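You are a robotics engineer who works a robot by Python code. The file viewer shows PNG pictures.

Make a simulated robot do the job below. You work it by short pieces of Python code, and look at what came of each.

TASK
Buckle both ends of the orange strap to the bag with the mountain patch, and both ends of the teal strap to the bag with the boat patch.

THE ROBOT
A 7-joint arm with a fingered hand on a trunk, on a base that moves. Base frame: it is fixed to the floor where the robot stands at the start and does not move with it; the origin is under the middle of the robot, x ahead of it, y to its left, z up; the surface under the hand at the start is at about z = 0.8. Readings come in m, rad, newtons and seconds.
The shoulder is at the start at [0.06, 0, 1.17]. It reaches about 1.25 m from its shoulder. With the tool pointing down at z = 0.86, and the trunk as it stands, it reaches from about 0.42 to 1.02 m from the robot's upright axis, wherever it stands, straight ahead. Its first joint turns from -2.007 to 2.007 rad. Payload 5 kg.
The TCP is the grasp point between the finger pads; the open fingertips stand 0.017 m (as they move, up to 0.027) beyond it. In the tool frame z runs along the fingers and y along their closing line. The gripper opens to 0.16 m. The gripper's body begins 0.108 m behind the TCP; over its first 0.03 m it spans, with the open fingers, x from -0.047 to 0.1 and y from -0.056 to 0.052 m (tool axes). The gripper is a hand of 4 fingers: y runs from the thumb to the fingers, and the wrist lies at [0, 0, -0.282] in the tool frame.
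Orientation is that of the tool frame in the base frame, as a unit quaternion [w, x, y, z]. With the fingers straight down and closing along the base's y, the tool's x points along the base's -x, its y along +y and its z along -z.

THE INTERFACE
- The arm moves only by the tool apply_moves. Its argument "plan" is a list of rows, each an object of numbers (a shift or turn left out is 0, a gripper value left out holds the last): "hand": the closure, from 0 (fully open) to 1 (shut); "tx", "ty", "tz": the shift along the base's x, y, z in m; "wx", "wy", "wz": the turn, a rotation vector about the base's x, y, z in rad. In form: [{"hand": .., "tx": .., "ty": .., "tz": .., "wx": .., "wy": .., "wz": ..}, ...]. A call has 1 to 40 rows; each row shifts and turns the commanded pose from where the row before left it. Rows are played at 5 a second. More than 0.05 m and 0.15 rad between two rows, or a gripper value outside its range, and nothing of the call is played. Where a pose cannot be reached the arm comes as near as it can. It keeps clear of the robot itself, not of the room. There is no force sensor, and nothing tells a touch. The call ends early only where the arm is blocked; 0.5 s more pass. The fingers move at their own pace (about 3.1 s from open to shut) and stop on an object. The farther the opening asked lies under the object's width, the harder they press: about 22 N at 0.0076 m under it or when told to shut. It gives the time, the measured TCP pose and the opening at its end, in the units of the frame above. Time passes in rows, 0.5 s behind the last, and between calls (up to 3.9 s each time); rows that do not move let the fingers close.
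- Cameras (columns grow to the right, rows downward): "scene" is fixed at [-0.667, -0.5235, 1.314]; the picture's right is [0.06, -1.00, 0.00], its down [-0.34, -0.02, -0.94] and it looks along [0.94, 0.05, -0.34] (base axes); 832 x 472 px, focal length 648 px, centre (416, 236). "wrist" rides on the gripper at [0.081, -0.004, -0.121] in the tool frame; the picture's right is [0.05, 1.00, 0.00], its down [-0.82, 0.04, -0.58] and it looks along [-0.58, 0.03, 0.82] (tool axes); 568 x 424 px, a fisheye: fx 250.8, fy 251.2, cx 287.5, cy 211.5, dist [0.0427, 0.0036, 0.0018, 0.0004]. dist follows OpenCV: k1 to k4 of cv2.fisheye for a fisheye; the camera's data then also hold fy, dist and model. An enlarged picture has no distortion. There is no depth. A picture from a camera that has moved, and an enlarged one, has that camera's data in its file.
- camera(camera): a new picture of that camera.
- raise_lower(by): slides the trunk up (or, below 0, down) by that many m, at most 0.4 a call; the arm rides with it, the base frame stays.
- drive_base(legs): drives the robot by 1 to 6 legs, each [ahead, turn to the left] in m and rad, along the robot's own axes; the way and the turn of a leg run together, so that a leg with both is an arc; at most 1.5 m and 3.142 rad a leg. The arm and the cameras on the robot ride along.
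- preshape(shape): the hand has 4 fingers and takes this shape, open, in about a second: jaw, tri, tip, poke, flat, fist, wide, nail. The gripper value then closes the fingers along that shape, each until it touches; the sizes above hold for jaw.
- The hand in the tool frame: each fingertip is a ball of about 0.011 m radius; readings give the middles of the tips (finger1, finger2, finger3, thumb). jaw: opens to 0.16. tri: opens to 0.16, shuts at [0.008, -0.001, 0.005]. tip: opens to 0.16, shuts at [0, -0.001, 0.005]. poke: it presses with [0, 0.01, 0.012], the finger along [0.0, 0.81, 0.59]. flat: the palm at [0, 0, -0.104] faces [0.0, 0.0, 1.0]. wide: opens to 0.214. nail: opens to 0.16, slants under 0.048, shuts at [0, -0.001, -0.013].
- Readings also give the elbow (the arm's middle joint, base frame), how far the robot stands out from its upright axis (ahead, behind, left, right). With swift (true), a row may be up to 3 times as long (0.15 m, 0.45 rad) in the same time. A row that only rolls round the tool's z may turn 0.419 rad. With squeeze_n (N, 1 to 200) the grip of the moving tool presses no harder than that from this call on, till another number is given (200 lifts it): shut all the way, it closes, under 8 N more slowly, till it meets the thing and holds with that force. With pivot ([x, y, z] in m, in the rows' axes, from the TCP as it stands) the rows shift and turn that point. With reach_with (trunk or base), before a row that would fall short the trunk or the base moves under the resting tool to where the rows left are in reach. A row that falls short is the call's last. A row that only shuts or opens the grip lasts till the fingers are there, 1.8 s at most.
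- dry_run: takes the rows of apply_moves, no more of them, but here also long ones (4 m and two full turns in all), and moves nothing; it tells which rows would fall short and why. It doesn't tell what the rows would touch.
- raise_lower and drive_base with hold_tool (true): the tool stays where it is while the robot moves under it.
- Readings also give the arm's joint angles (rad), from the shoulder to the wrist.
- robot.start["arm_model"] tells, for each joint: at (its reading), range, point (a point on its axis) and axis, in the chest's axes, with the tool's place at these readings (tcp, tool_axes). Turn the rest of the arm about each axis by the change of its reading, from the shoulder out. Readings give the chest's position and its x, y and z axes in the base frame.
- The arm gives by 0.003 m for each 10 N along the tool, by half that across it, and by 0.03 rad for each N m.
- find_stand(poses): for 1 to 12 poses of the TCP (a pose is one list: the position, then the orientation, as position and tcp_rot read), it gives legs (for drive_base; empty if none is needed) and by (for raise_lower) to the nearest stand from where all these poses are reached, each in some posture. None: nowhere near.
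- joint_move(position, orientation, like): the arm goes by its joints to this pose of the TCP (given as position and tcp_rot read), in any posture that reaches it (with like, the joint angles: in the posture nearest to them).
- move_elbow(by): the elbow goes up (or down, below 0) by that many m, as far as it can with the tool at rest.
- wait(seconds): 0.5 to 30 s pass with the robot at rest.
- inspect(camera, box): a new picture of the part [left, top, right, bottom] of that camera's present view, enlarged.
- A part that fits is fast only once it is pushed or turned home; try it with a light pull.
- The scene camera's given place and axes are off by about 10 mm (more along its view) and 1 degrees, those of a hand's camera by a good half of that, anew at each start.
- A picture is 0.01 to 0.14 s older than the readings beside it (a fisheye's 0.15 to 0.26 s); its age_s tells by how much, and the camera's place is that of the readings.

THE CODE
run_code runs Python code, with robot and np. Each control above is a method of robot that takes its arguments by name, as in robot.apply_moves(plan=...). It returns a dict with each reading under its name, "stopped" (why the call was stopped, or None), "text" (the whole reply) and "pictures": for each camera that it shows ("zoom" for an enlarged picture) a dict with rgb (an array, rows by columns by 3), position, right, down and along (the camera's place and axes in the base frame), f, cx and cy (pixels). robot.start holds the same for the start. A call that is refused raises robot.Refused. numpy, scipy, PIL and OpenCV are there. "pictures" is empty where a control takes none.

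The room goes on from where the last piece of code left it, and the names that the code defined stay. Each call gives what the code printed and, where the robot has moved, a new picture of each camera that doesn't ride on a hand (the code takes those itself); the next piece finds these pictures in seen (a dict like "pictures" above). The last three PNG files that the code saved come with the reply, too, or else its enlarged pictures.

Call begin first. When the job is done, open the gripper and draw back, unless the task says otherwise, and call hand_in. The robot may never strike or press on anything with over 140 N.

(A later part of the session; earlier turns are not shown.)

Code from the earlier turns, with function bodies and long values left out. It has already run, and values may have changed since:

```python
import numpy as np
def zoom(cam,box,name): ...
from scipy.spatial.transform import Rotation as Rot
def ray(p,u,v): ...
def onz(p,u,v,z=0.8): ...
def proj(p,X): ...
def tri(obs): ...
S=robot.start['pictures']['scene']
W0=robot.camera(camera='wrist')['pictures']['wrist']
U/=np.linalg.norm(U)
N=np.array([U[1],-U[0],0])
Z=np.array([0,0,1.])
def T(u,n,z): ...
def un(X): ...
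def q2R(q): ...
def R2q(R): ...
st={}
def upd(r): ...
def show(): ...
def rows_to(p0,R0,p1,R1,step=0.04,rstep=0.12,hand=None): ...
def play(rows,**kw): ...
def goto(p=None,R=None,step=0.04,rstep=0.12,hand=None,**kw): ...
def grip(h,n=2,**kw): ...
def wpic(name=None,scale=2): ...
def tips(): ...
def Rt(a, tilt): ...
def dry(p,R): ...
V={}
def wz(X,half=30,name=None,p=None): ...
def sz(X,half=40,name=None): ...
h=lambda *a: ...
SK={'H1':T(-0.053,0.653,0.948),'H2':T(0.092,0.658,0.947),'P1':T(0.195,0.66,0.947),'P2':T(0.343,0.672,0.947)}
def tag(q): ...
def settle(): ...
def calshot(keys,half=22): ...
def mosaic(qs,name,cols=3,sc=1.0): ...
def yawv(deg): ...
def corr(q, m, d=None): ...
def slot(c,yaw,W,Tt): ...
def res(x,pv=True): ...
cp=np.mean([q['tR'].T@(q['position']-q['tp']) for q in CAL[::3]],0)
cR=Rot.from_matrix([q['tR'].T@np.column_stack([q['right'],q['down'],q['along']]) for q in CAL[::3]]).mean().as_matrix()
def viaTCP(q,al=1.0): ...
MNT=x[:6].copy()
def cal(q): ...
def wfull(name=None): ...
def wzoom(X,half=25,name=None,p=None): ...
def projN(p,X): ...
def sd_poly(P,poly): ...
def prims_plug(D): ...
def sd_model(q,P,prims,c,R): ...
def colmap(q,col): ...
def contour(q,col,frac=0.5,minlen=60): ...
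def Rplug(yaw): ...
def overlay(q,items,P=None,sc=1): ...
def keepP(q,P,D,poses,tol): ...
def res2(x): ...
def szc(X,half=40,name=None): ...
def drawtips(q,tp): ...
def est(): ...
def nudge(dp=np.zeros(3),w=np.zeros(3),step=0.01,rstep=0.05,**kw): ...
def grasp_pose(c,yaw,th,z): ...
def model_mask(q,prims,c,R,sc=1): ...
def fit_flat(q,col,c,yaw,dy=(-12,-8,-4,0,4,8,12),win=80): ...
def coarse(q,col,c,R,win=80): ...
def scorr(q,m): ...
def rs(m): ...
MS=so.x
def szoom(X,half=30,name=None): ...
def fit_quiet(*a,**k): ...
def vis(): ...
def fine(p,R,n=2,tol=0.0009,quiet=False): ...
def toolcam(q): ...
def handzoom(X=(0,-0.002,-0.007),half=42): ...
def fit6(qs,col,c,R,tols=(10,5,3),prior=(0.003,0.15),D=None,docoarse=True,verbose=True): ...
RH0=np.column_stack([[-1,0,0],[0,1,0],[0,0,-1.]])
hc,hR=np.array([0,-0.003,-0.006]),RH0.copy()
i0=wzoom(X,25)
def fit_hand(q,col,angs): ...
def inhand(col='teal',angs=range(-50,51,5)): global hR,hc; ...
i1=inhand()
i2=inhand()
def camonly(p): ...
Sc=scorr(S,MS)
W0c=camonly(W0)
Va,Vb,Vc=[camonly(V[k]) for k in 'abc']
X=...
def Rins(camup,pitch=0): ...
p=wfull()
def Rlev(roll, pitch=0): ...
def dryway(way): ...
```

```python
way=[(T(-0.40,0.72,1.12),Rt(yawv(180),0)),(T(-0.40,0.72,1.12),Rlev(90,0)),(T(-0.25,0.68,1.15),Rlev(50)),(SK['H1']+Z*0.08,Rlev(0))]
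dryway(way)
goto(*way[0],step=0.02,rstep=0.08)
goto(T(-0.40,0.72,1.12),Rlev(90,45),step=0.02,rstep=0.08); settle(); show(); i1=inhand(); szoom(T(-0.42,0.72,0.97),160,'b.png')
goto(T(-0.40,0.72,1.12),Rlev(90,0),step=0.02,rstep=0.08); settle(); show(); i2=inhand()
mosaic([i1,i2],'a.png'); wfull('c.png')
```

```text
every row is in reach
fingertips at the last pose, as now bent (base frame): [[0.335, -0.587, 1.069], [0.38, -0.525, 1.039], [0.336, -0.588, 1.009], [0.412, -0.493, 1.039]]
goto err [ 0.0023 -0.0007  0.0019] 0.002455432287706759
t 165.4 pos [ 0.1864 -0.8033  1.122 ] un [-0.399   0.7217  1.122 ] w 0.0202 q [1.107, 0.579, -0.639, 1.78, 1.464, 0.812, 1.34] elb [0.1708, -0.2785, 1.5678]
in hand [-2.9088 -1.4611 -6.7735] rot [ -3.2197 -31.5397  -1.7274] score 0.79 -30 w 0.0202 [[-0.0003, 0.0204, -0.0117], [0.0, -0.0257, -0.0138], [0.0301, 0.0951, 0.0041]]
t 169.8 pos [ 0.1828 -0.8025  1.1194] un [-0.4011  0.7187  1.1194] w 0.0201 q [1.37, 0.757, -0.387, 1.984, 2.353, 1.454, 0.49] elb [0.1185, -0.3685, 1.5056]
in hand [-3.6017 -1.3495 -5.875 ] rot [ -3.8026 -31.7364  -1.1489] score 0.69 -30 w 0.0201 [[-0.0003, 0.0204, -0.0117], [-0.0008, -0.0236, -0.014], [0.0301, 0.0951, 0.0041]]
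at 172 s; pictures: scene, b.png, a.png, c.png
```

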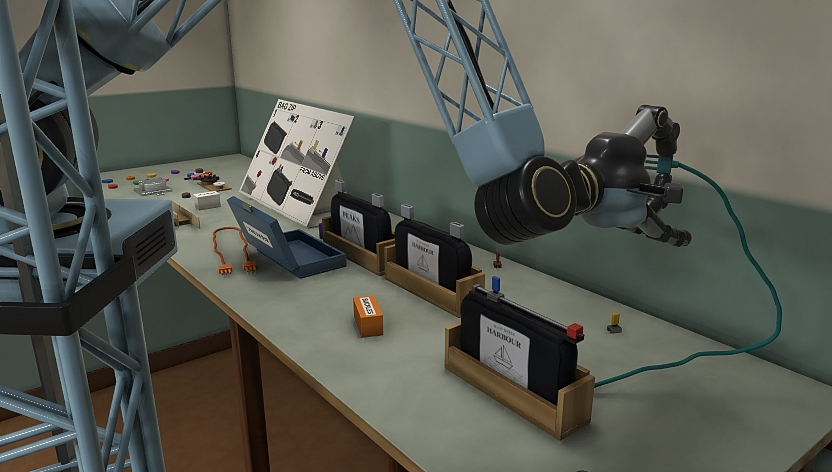

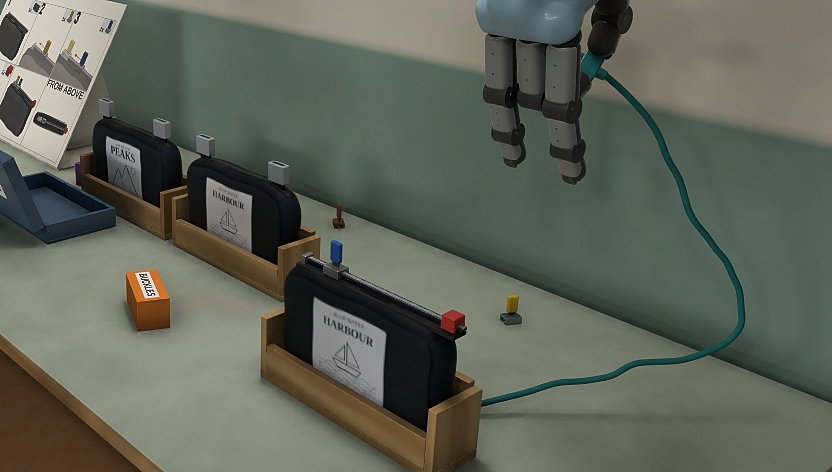

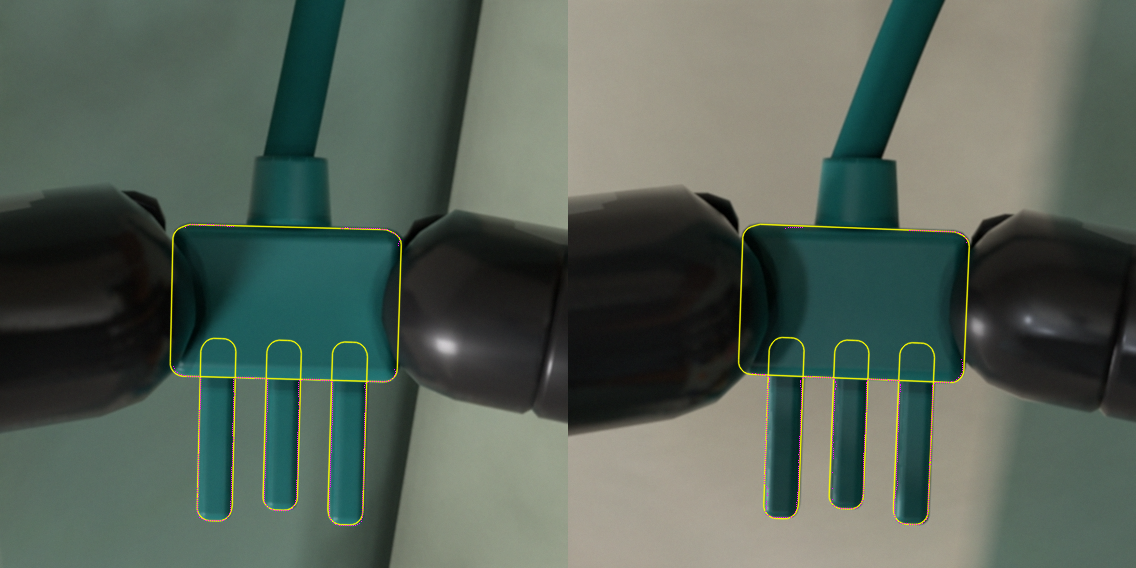

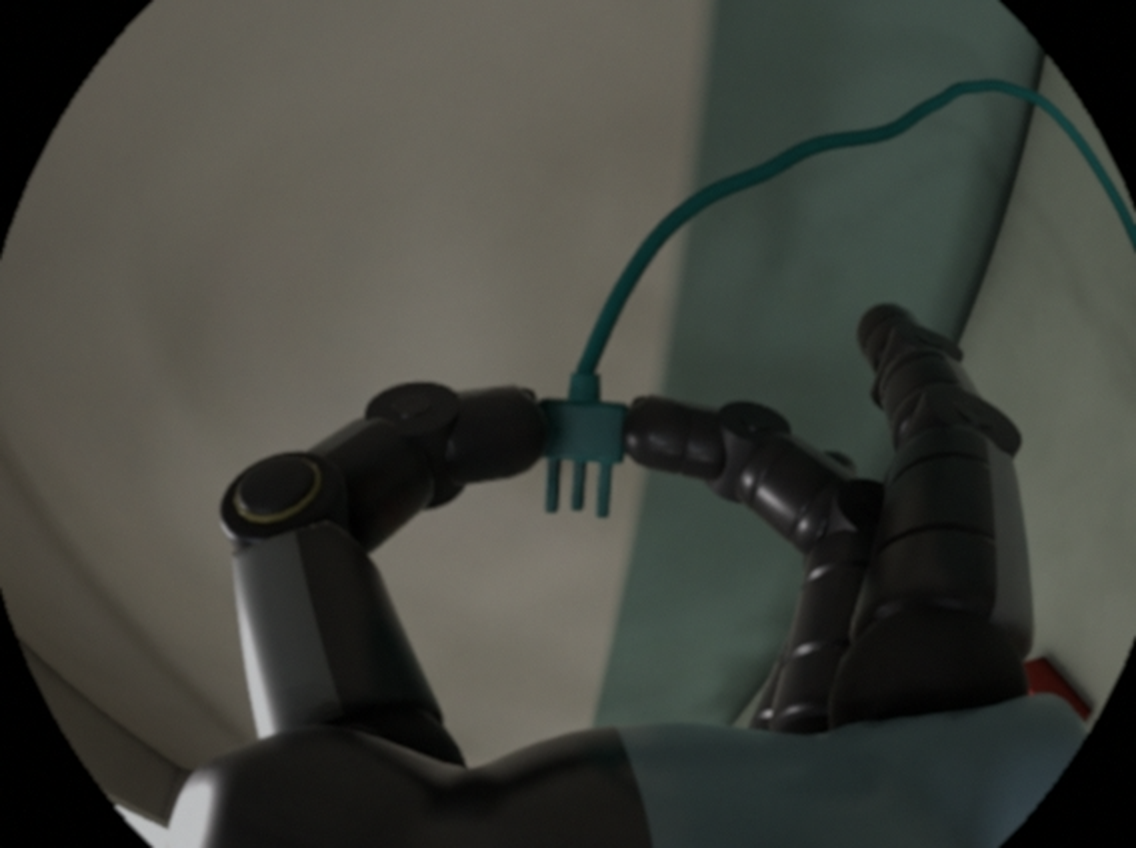

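```python
goto(T(-0.42,0.70,1.25),Rlev(90,0),step=0.015); settle(); show()
s1=robot.camera(camera='scene')['pictures']['scene']
goto(T(-0.46,0.70,1.36),Rlev(90,0),step=0.012); upd(robot.wait(seconds=2)); show(); i1=inhand()
mosaic([s1],'a.png'); wfull('c.png')
```

```text
t 175.4 pos [ 0.1568 -0.8006  1.2502] un [-0.4192  0.6999  1.2502] w 0.0187 q [1.377, 0.545, -0.435, 1.97, 2.22, 1.328, 0.66] elb [0.0968, -0.2925, 1.575]
t 180.1 pos [ 0.1274 -0.8286  1.3613] un [-0.4598  0.701   1.3613] w 0.0187 q [1.389, 0.452, -0.483, 1.817, 2.087, 1.23, 0.89] elb [0.0862, -0.2529, 1.6016]
in hand [-7.5602 -1.6578  0.2351] rot [ -7.596  -25.5714   2.8023] score 0.59 -10 w 0.0187 [[0.0006, 0.0187, -0.0123], [-0.0008, -0.0236, -0.014], [0.0301, 0.0951, 0.0041]]
at 181 s; pictures: scene, a.png, c.png
```

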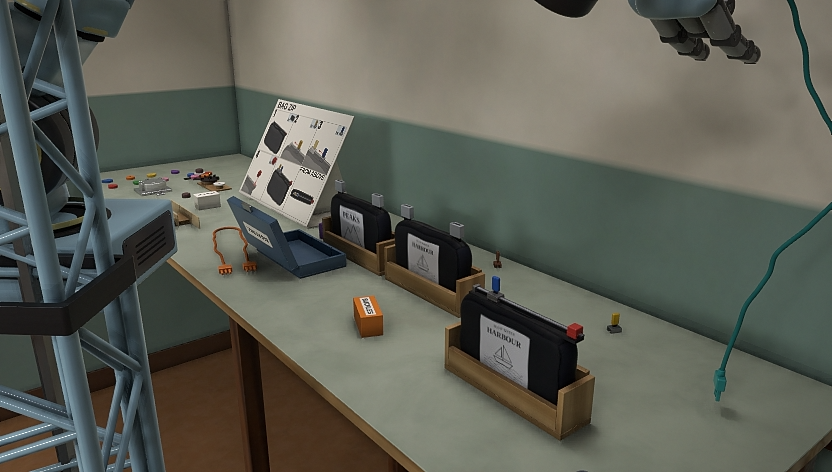

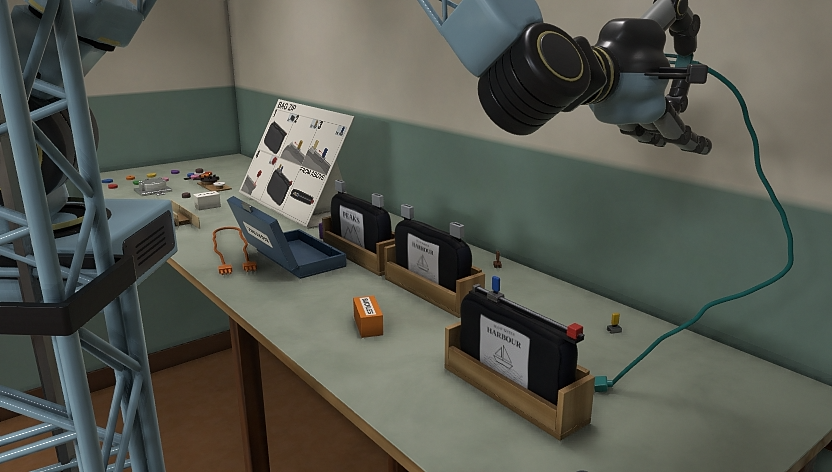

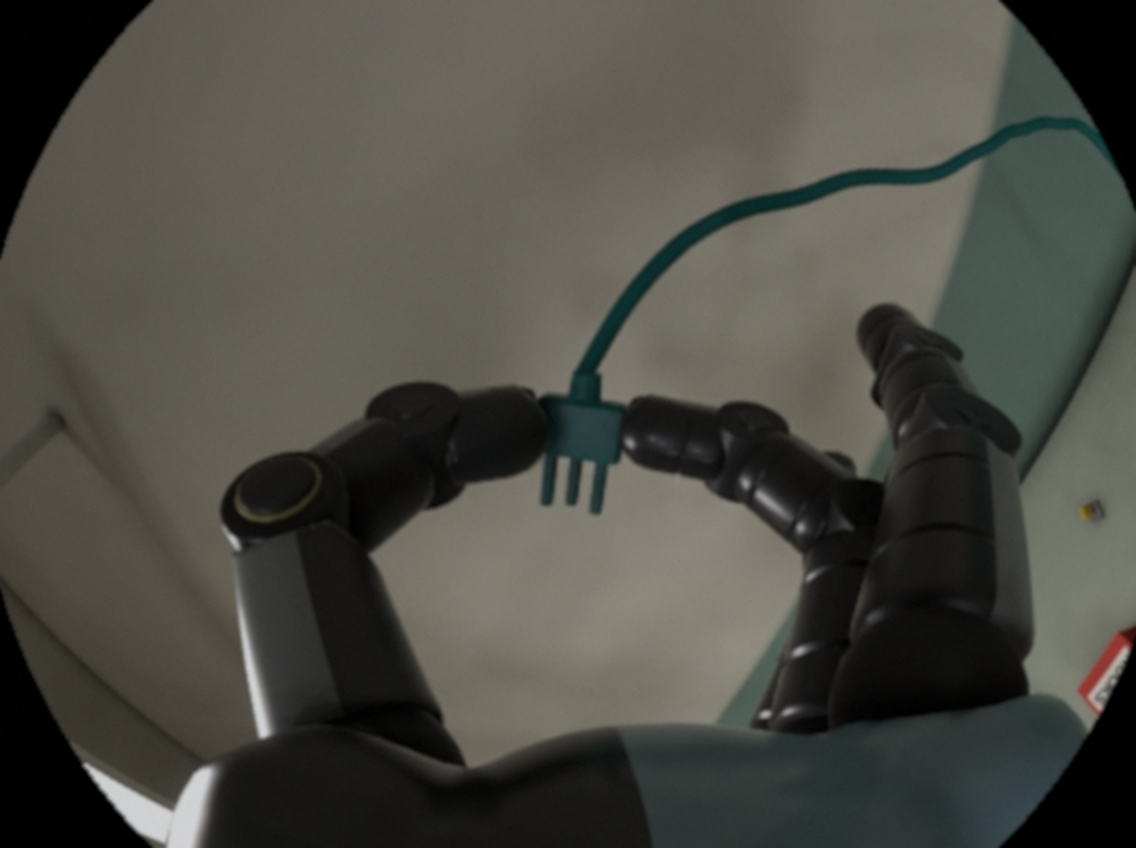

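```python
q=handzoom(half=42); 
for an in (-40,-30):
    R=Rot.from_rotvec([0,np.radians(an),0]).as_matrix()@Rot.from_rotvec([0,0,np.radians(5)]).as_matrix()@RH0
    for yz in(-5,5):
        R=Rot.from_rotvec([0,np.radians(an),0]).as_matrix()@Rot.from_rotvec([0,0,np.radians(yz)]).as_matrix()@RH0
        c,R2,ims=fit6([q],'teal',np.array([-0.0025,-0.0013,-0.007]),R,tols=(14,8,4,3)); print(c*1000,np.degrees(Rot.from_matrix(R2@RH0.T).as_rotvec()))
mosaic([np.clip(q['rgb']*2.2,0,255).astype(np.uint8),ims[0]],'a.png')
```

```text
fit6 n [417] mad 0.69
[-8.7324 -1.4727  1.5194] [ -6.3707 -28.7193   3.4265]
fit6 n [376] mad 0.67
[-6.4936 -1.9065 -1.567 ] [ -7.4442 -34.3442   3.522 ]
fit6 n [422] mad 0.63
[-8.7131 -1.4406  1.4852] [ -7.0987 -28.2413   3.3344]
fit6 n [422] mad 0.62
[-8.7236 -1.4339  1.5012] [ -7.1786 -28.209    3.3273]
at 181 s; pictures: a.png
```

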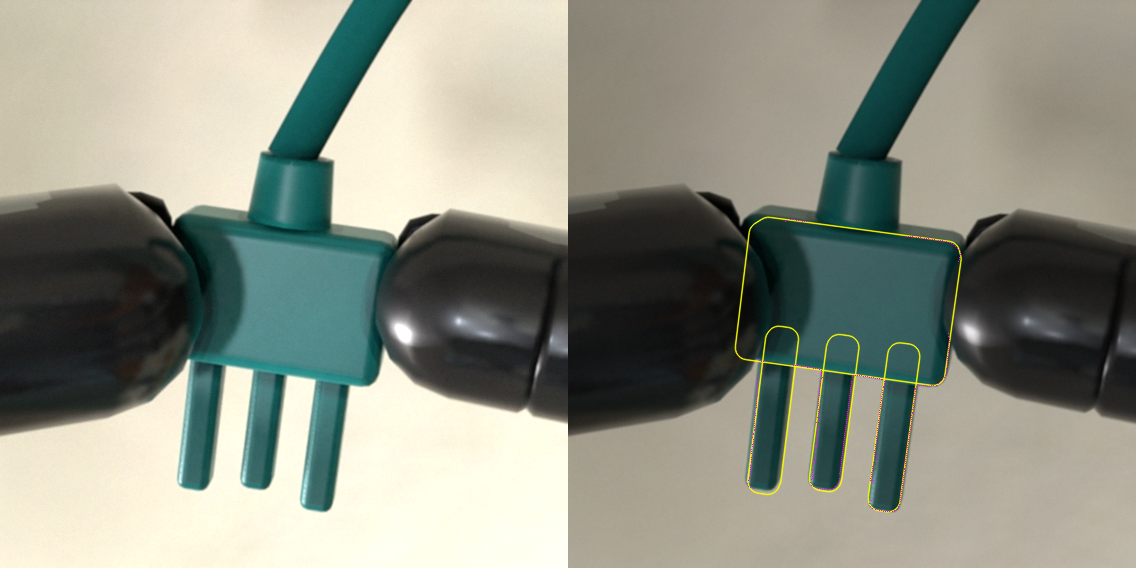

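```python
Sc=scorr(S,MS); print('shadow',un(onz(Sc,727,413)))
def spic(): return robot.camera(camera='scene')['pictures']['scene']['rgb']
goto(T(-0.475,0.645,1.355),Rlev(90),step=0.008); upd(robot.wait(seconds=1))
goto(T(-0.45,0.645,1.29),Rlev(105),step=0.012,rstep=0.06); a=spic(); show()
goto(T(-0.33,0.65,1.22),Rlev(110),step=0.015,rstep=0.06); b=spic(); show()
i1=handzoom()
mosaic([a,b],'a.png',cols=1); mosaic([i1],'b.png')
```

```text
shadow [-0.5282  0.7215  0.8   ]
t 186.4 pos [ 0.0973 -0.7808  1.2907] un [-0.4501  0.6454  1.2907] w 0.0186 q [1.463, 0.476, -0.454, 1.97, 2.101, 1.358, 0.993] elb [0.0734, -0.2617, 1.5957]
t 189.2 pos [ 0.1891 -0.7039  1.2219] un [-0.3305  0.6496  1.2219] w 0.0185 q [1.36, 0.449, -0.379, 2.232, 2.271, 1.374, 0.82] elb [0.0976, -0.249, 1.6034]
at 190 s; pictures: scene, a.png, b.png
```

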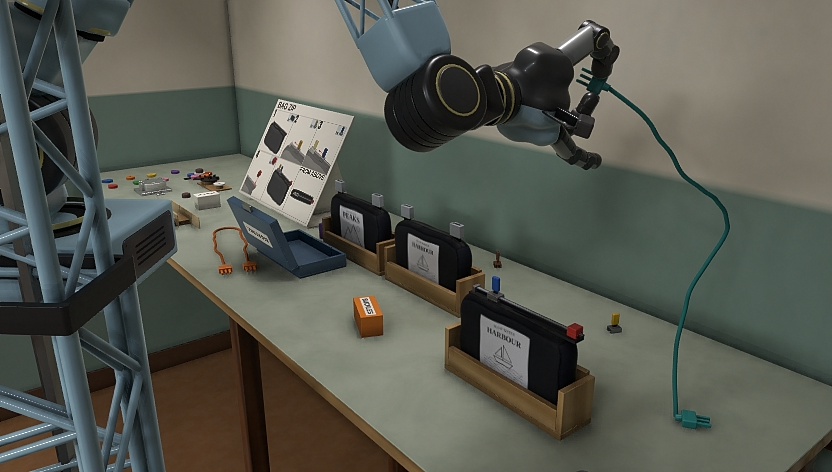

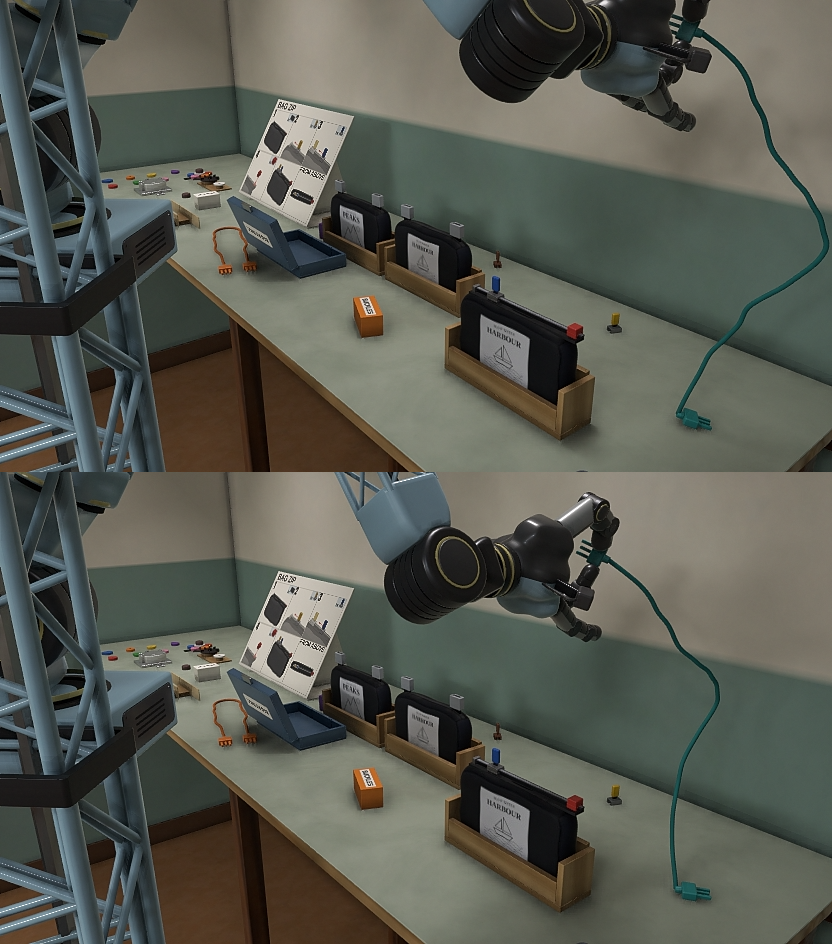

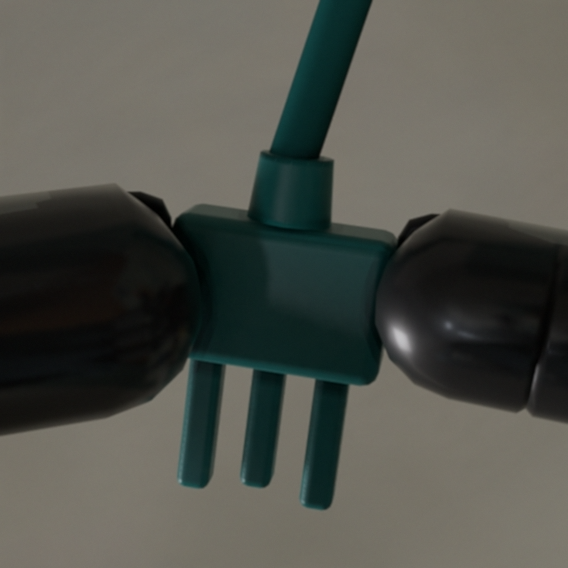

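```python
print('t1',un(onz(Sc,690,419,0.806)))
goto(T(-0.17,0.655,1.12),Rlev(95,45),step=0.015,rstep=0.07); a=spic(); show()
goto(SK['H1']+Z*0.05,Rt(-U,0),step=0.015,rstep=0.07); settle(); show()
i1=handzoom(half=50); s1=szoom(SK['H1']+Z*0.03,45)
mosaic([a,s1],'a.png',cols=1); mosaic([i1],'b.png'); wfull('c.png')
```

```text
t1 [-0.5083  0.6611  0.806 ]
t 194.1 pos [ 0.3108 -0.6009  1.118 ] un [-0.1711  0.6545  1.118 ] w 0.0186 q [1.023, 0.215, -0.321, 2.26, 1.719, 0.401, 1.185] elb [0.1251, -0.1341, 1.6479]
goto err [ 0.0017  0.0037 -0.0004] 0.011945119932579245
t 198.1 pos [ 0.4057 -0.5173  1.0088] un [-0.0446  0.6559  1.0088] w 0.0186 q [0.478, 0.578, -0.66, 1.881, 0.463, 0.846, 2.599] elb [0.3169, -0.1593, 1.5681]
at 198 s; pictures: scene, a.png, b.png, c.png
```

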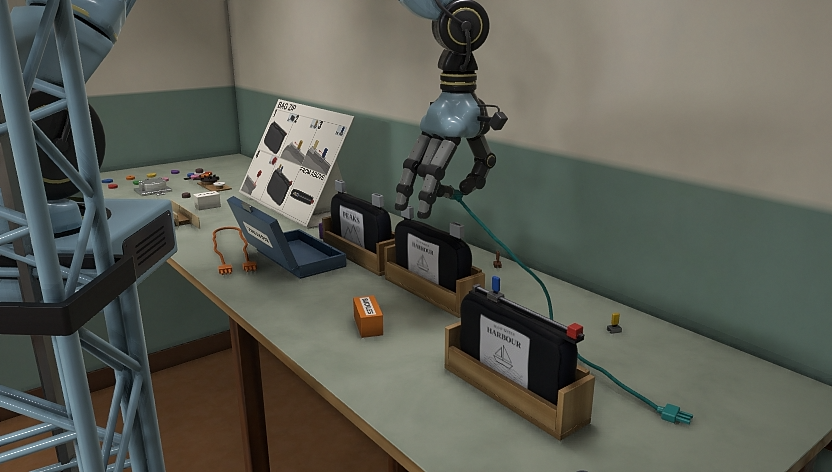

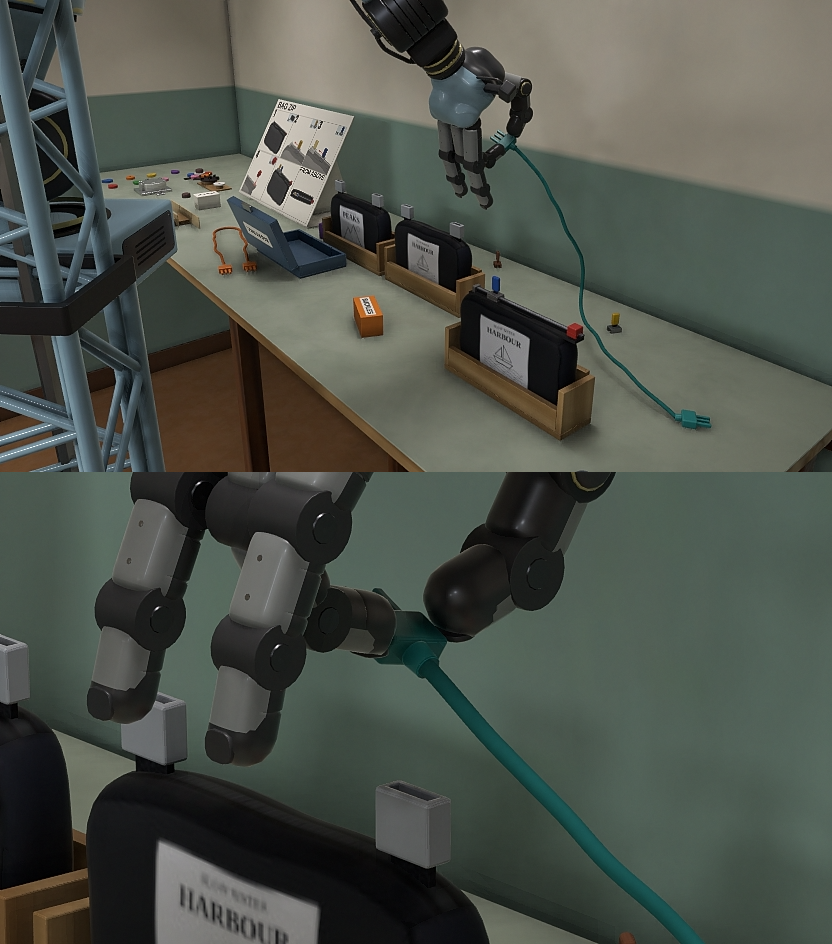

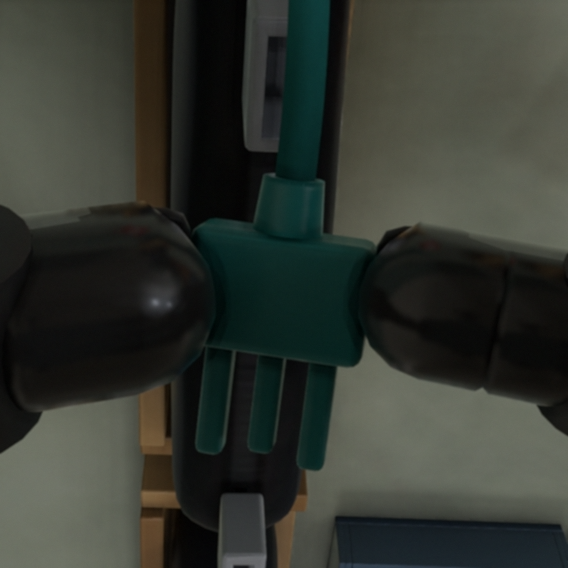

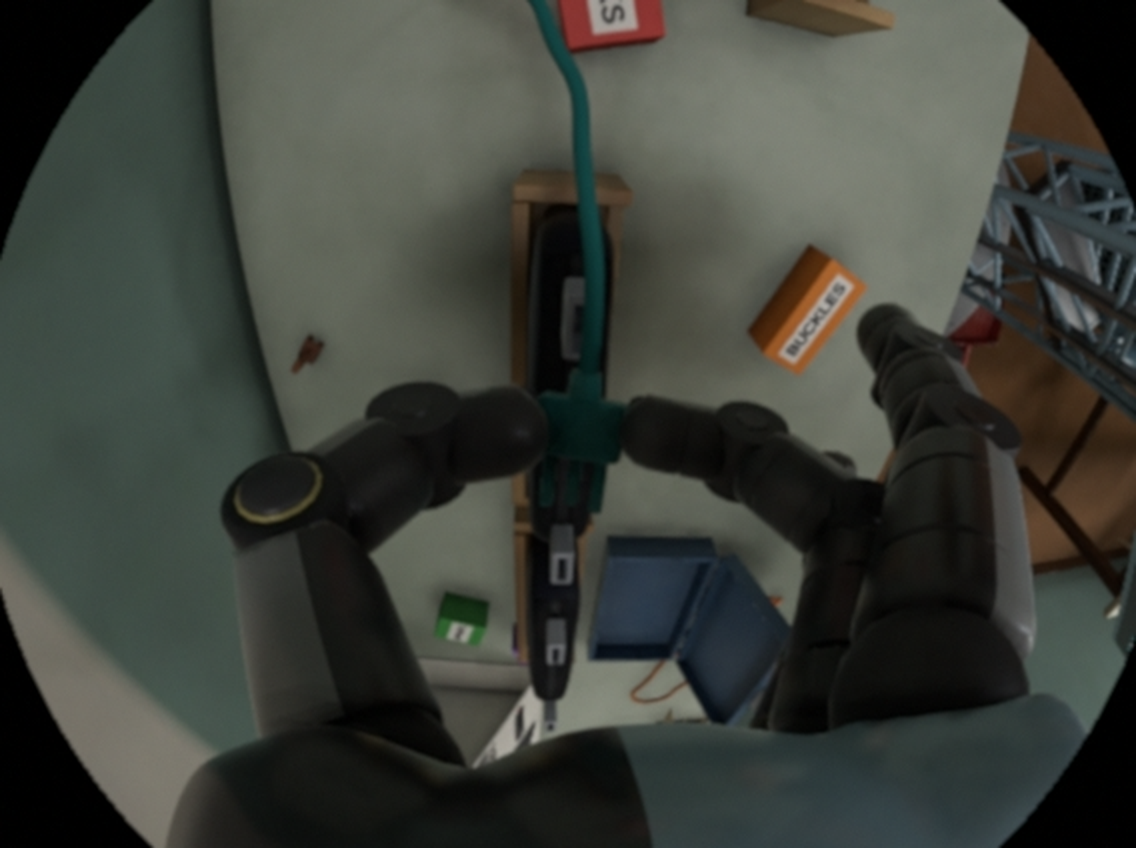

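```python
Rv=Rt(-U,0)
ps=SK['H1']-U*0.005-N*0.0013
goto(ps+Z*0.02,Rv,step=0.008); fine(ps+Z*0.016,Rv,n=2)
s1=szoom(SK['H1']+Z*0.01,25); i1=handzoom(half=50)
nudge(-Z*0.012,step=0.003); settle(); print(un(est()[0]-SK['H1'])*1000,st['r']['gripper_width'])
s2=szoom(SK['H1']+Z*0.01,25); i2=handzoom(half=50)
mosaic([s1,s2],'a.png',cols=1); mosaic([i1,i2],'b.png')
```

```text
fine: left [ 0.9224  0.4575 -1.0102] [-0.2649 -0.3327  0.1635]
[-4.6014 -2.2368  8.3123] 0.0187
at 203 s; pictures: scene, a.png, b.png
```

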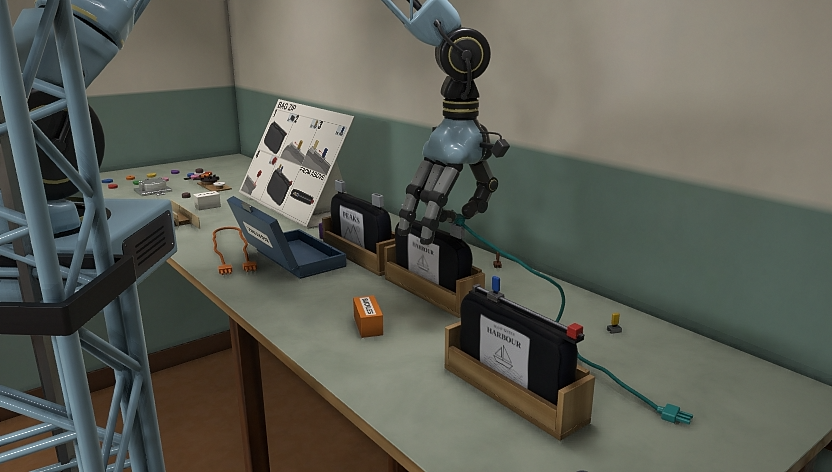

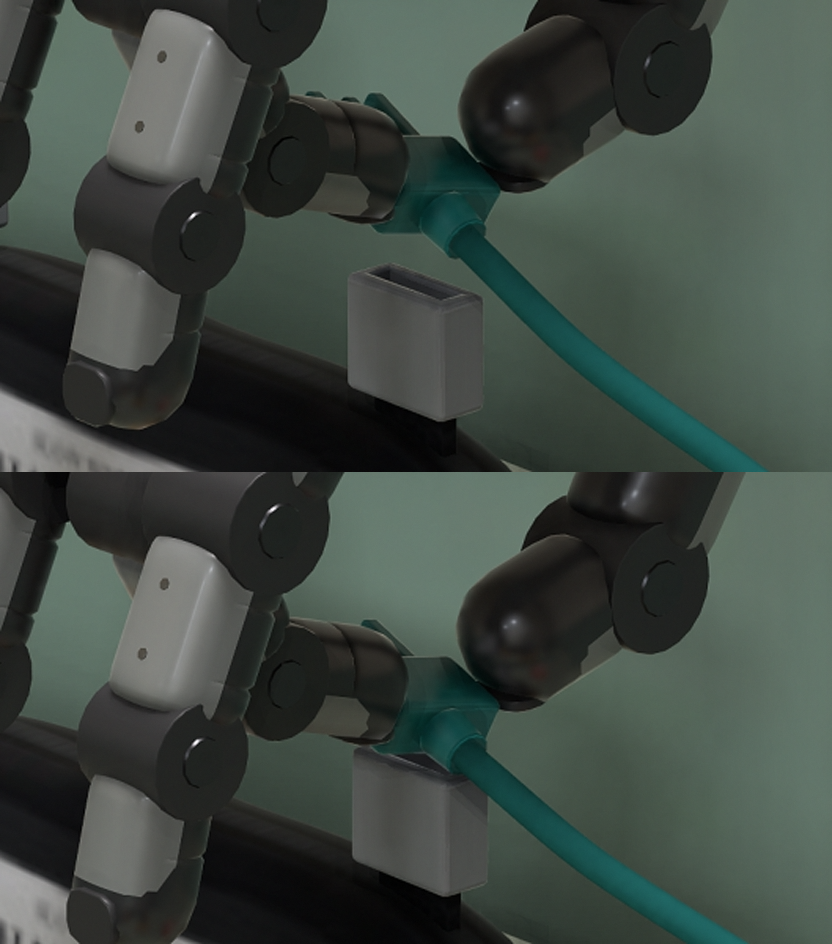

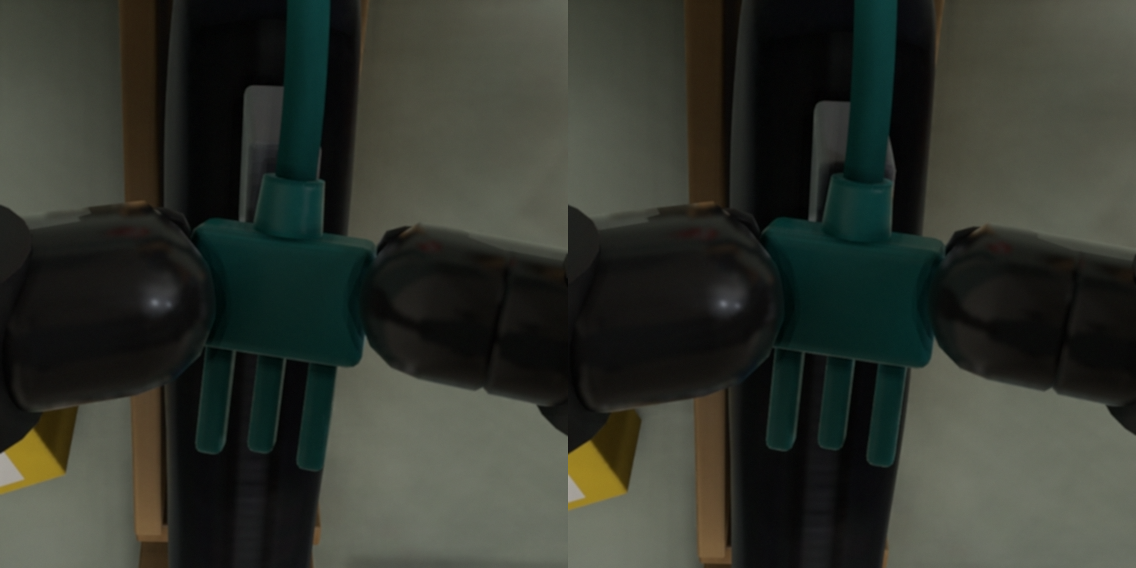

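```python
def look2():
    settle(); print('tcp-H1',un(est()[0]-SK['H1'])*1000,'w',st['r']['gripper_width'],tips()[[1,3]].tolist())
    return szoom(SK['H1']+Z*0.005,25),handzoom(half=50)
nudge(N*0.002+Z*0.001); grip(1.0,n=2,squeeze_n=5); L=[look2()]
nudge(-Z*0.004,step=0.002); L.append(look2())
nudge(-Z*0.003,step=0.002); L.append(look2())
mosaic([l[0] for l in L],'a.png',cols=1); mosaic([l[1] for l in L],'b.png')
```

```text
tcp-H1 [-4.9153  0.0091  6.4554] w 0.0194 [[0.0006, 0.0187, -0.0123], [-0.0008, -0.0236, -0.014]]
tcp-H1 [-4.8177 -0.1106  4.1171] w 0.0206 [[0.0006, 0.0187, -0.0123], [0.0006, -0.0242, -0.0147]]
tcp-H1 [-4.589  -0.1867  0.962 ] w 0.0205 [[0.0006, 0.0187, -0.0123], [0.0006, -0.0242, -0.0147]]
at 208 s; pictures: scene, a.png, b.png
```

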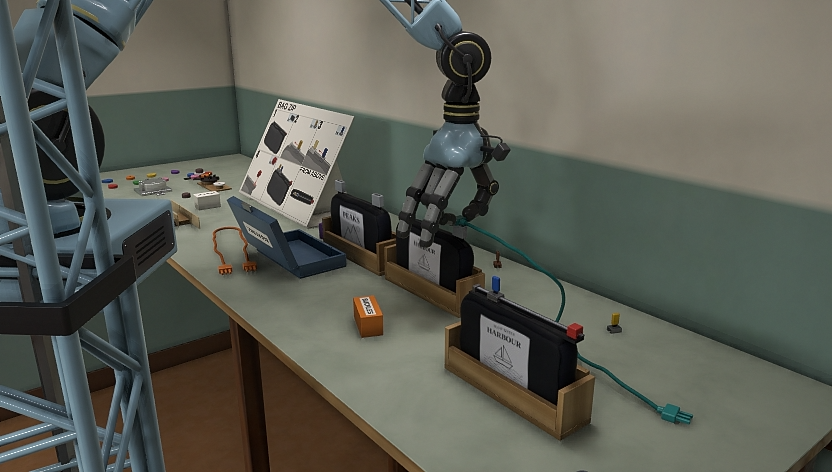

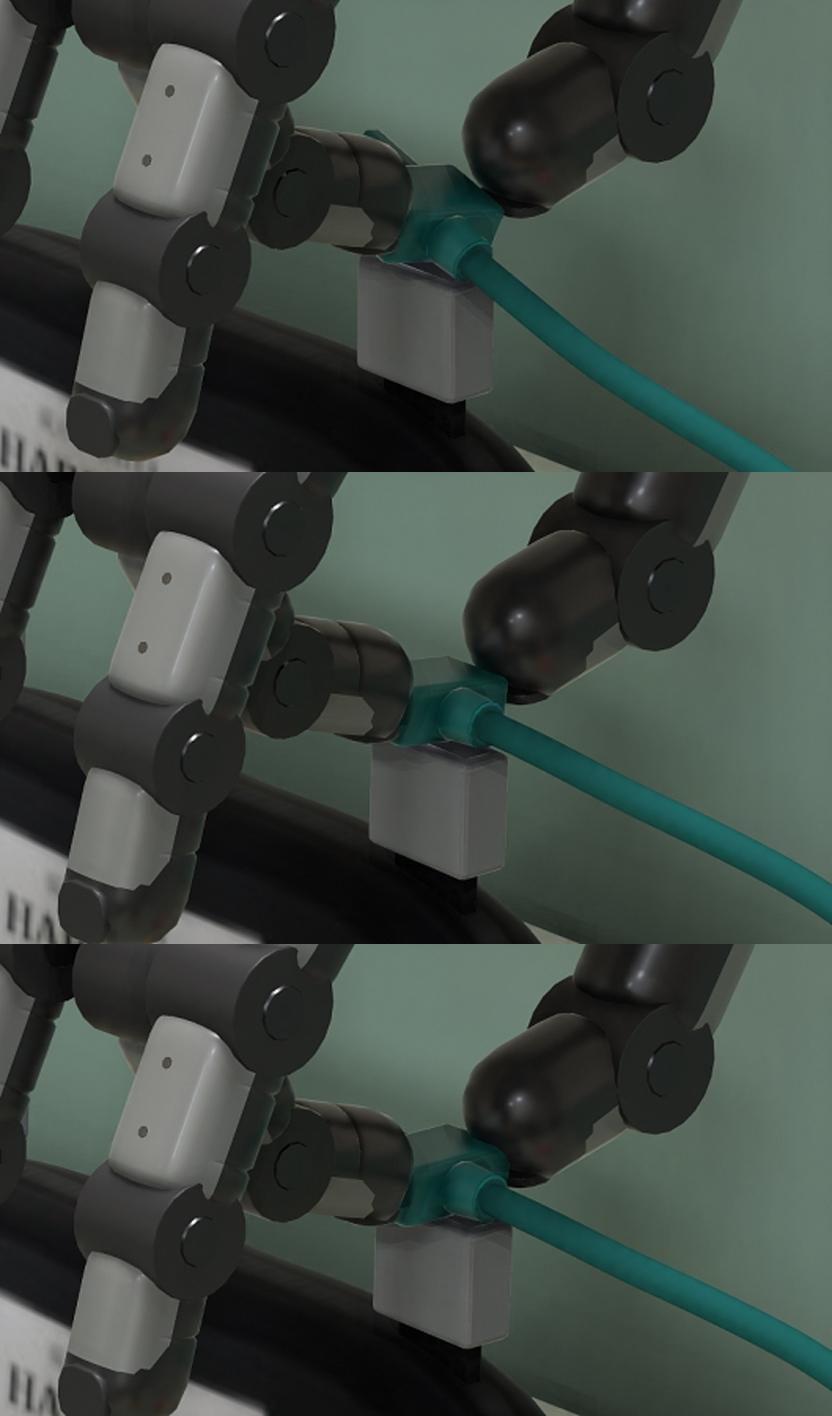

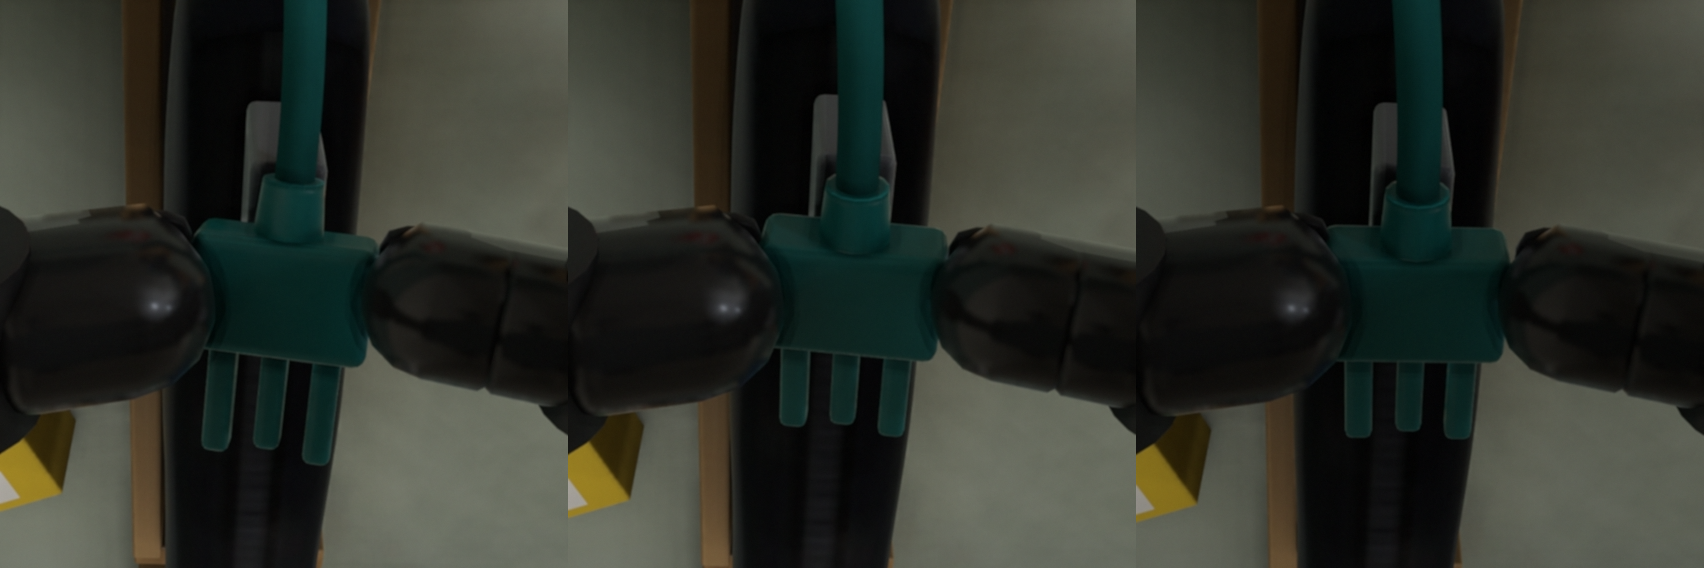

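```python
def rep(q,col='teal',an=None,c0=None):
    global hc,hR
    s,c,R,a_=fit_hand(q,col,range(-40,61,10) if an is None else an)
    hc,hR,ims=fit6([q],col,c,R,tols=(14,8,4,3),verbose=False)
    print('  in hand',hc*1000,'rot',np.degrees(Rot.from_matrix(hR@RH0.T).as_rotvec()),'score %.2f'%s); return ims[0]
rep(L[-1][1])
grip(1.0,n=2,squeeze_n=3); L=[]
nudge(-Z*0.003,step=0.0015); L.append(look2()); o1=rep(L[-1][1])
nudge(-Z*0.003,step=0.0015); L.append(look2()); o2=rep(L[-1][1])
mosaic([l[0] for l in L],'a.png',cols=1); mosaic([o1,o2],'b.png')
```

```text
in hand [-3.724  -2.8537 -4.7323] rot [-1.3143 -2.0916 -2.667 ] score 0.70
tcp-H1 [-3.652   0.2017 -2.0207] w 0.0214 [[0.0003, 0.0187, -0.0124], [-0.0012, -0.0246, -0.0135]]
  in hand [-3.8171 -2.9009 -7.4864] rot [ 0.138  -2.1139 -1.7566] score 0.75
tcp-H1 [-4.6468 -0.1472 -6.5202] w 0.0213 [[0.0003, 0.0197, -0.0125], [-0.0002, -0.024, -0.0144]]
  in hand [ -6.9371  -2.5094 -11.9981] rot [ 0.4474 -3.8804 -2.7486] score 0.66
at 212 s; pictures: scene, a.png, b.png
```

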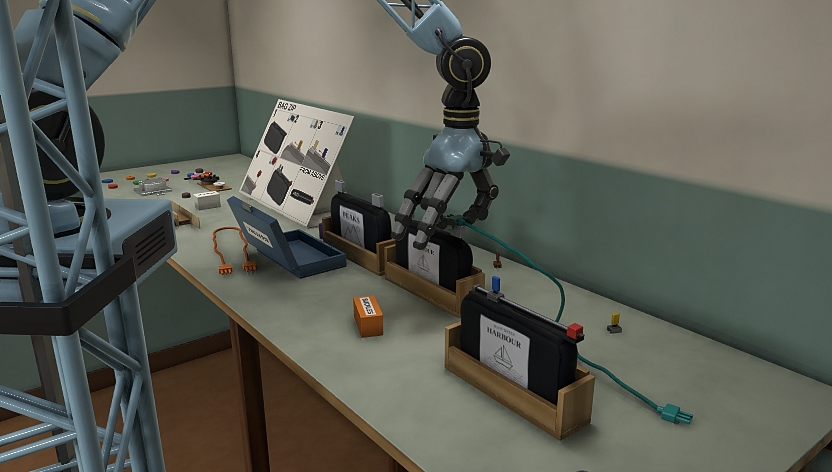

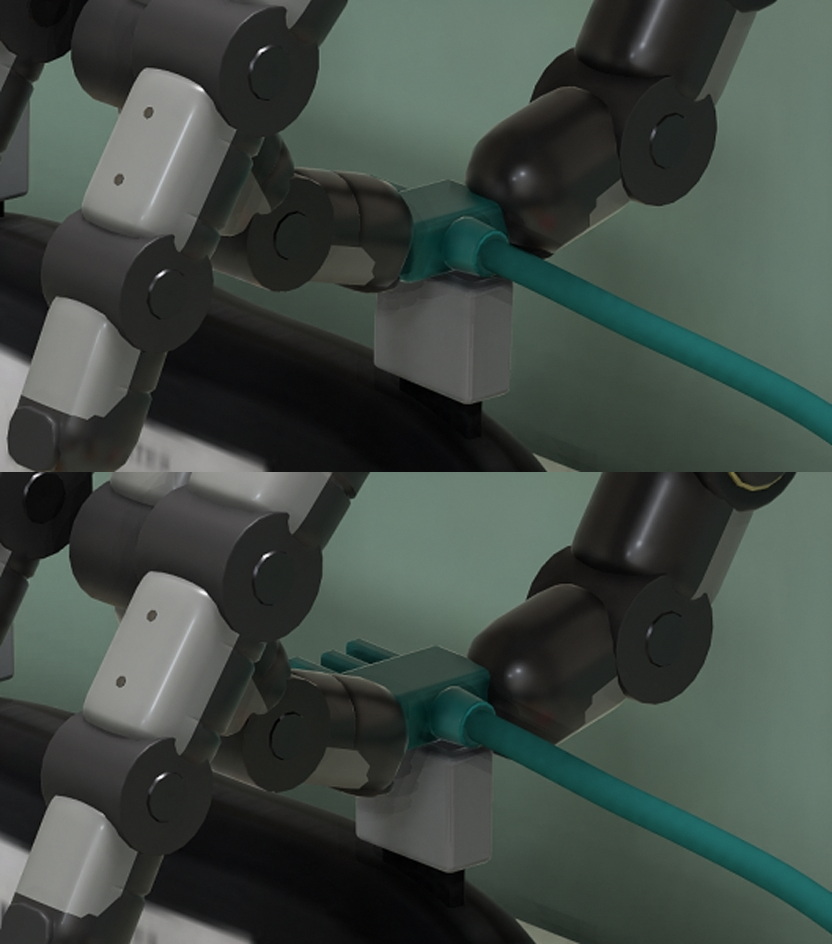

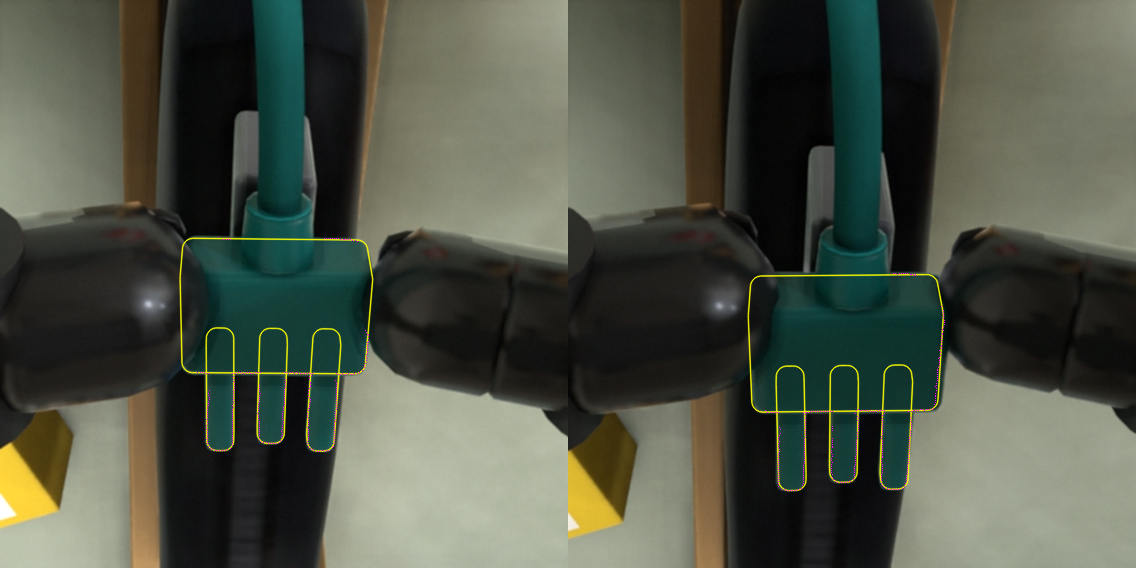

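```python
def fit_hand(q,col,angs):
    best=None
    for an in angs:
        Ry=Rot.from_rotvec([0,np.radians(an),0]).as_matrix(); R=Ry@RH0
        c=np.array([0,-0.0018,-0.0125])+Ry@OFF
        d,s=coarse(q,col,c,R,40)
        if best is None or s>best[0]: best=(s,c,R,an)
    return best
OFF=np.array([-0.005,0,0.0])
L=[]
nudge(U*0.003-Z*0.0005,step=0.0015); L.append(look2()); o1=rep(L[-1][1])
nudge(U*0.002-Z*0.0005,step=0.0015); L.append(look2()); o2=rep(L[-1][1])
mosaic([l[0] for l in L],'a.png',cols=1); mosaic([o1,o2],'b.png')
```

```text
tcp-H1 [-2.1196 -0.5888 -7.449 ] w 0.0213 [[0.0003, 0.0197, -0.0125], [-0.0002, -0.024, -0.0144]]
  in hand [-17.7241  -0.414   -4.0244] rot [ 2.4983 37.6946 -0.674 ] score 0.78
tcp-H1 [-0.1212 -0.0567 -7.5779] w 0.0213 [[0.0003, 0.0197, -0.0125], [-0.0002, -0.024, -0.0144]]
  in hand [-19.7754  -0.485   -1.8361] rot [ 2.4218 37.4288 -1.095 ] score 0.78
at 214 s; pictures: scene, a.png, b.png
```

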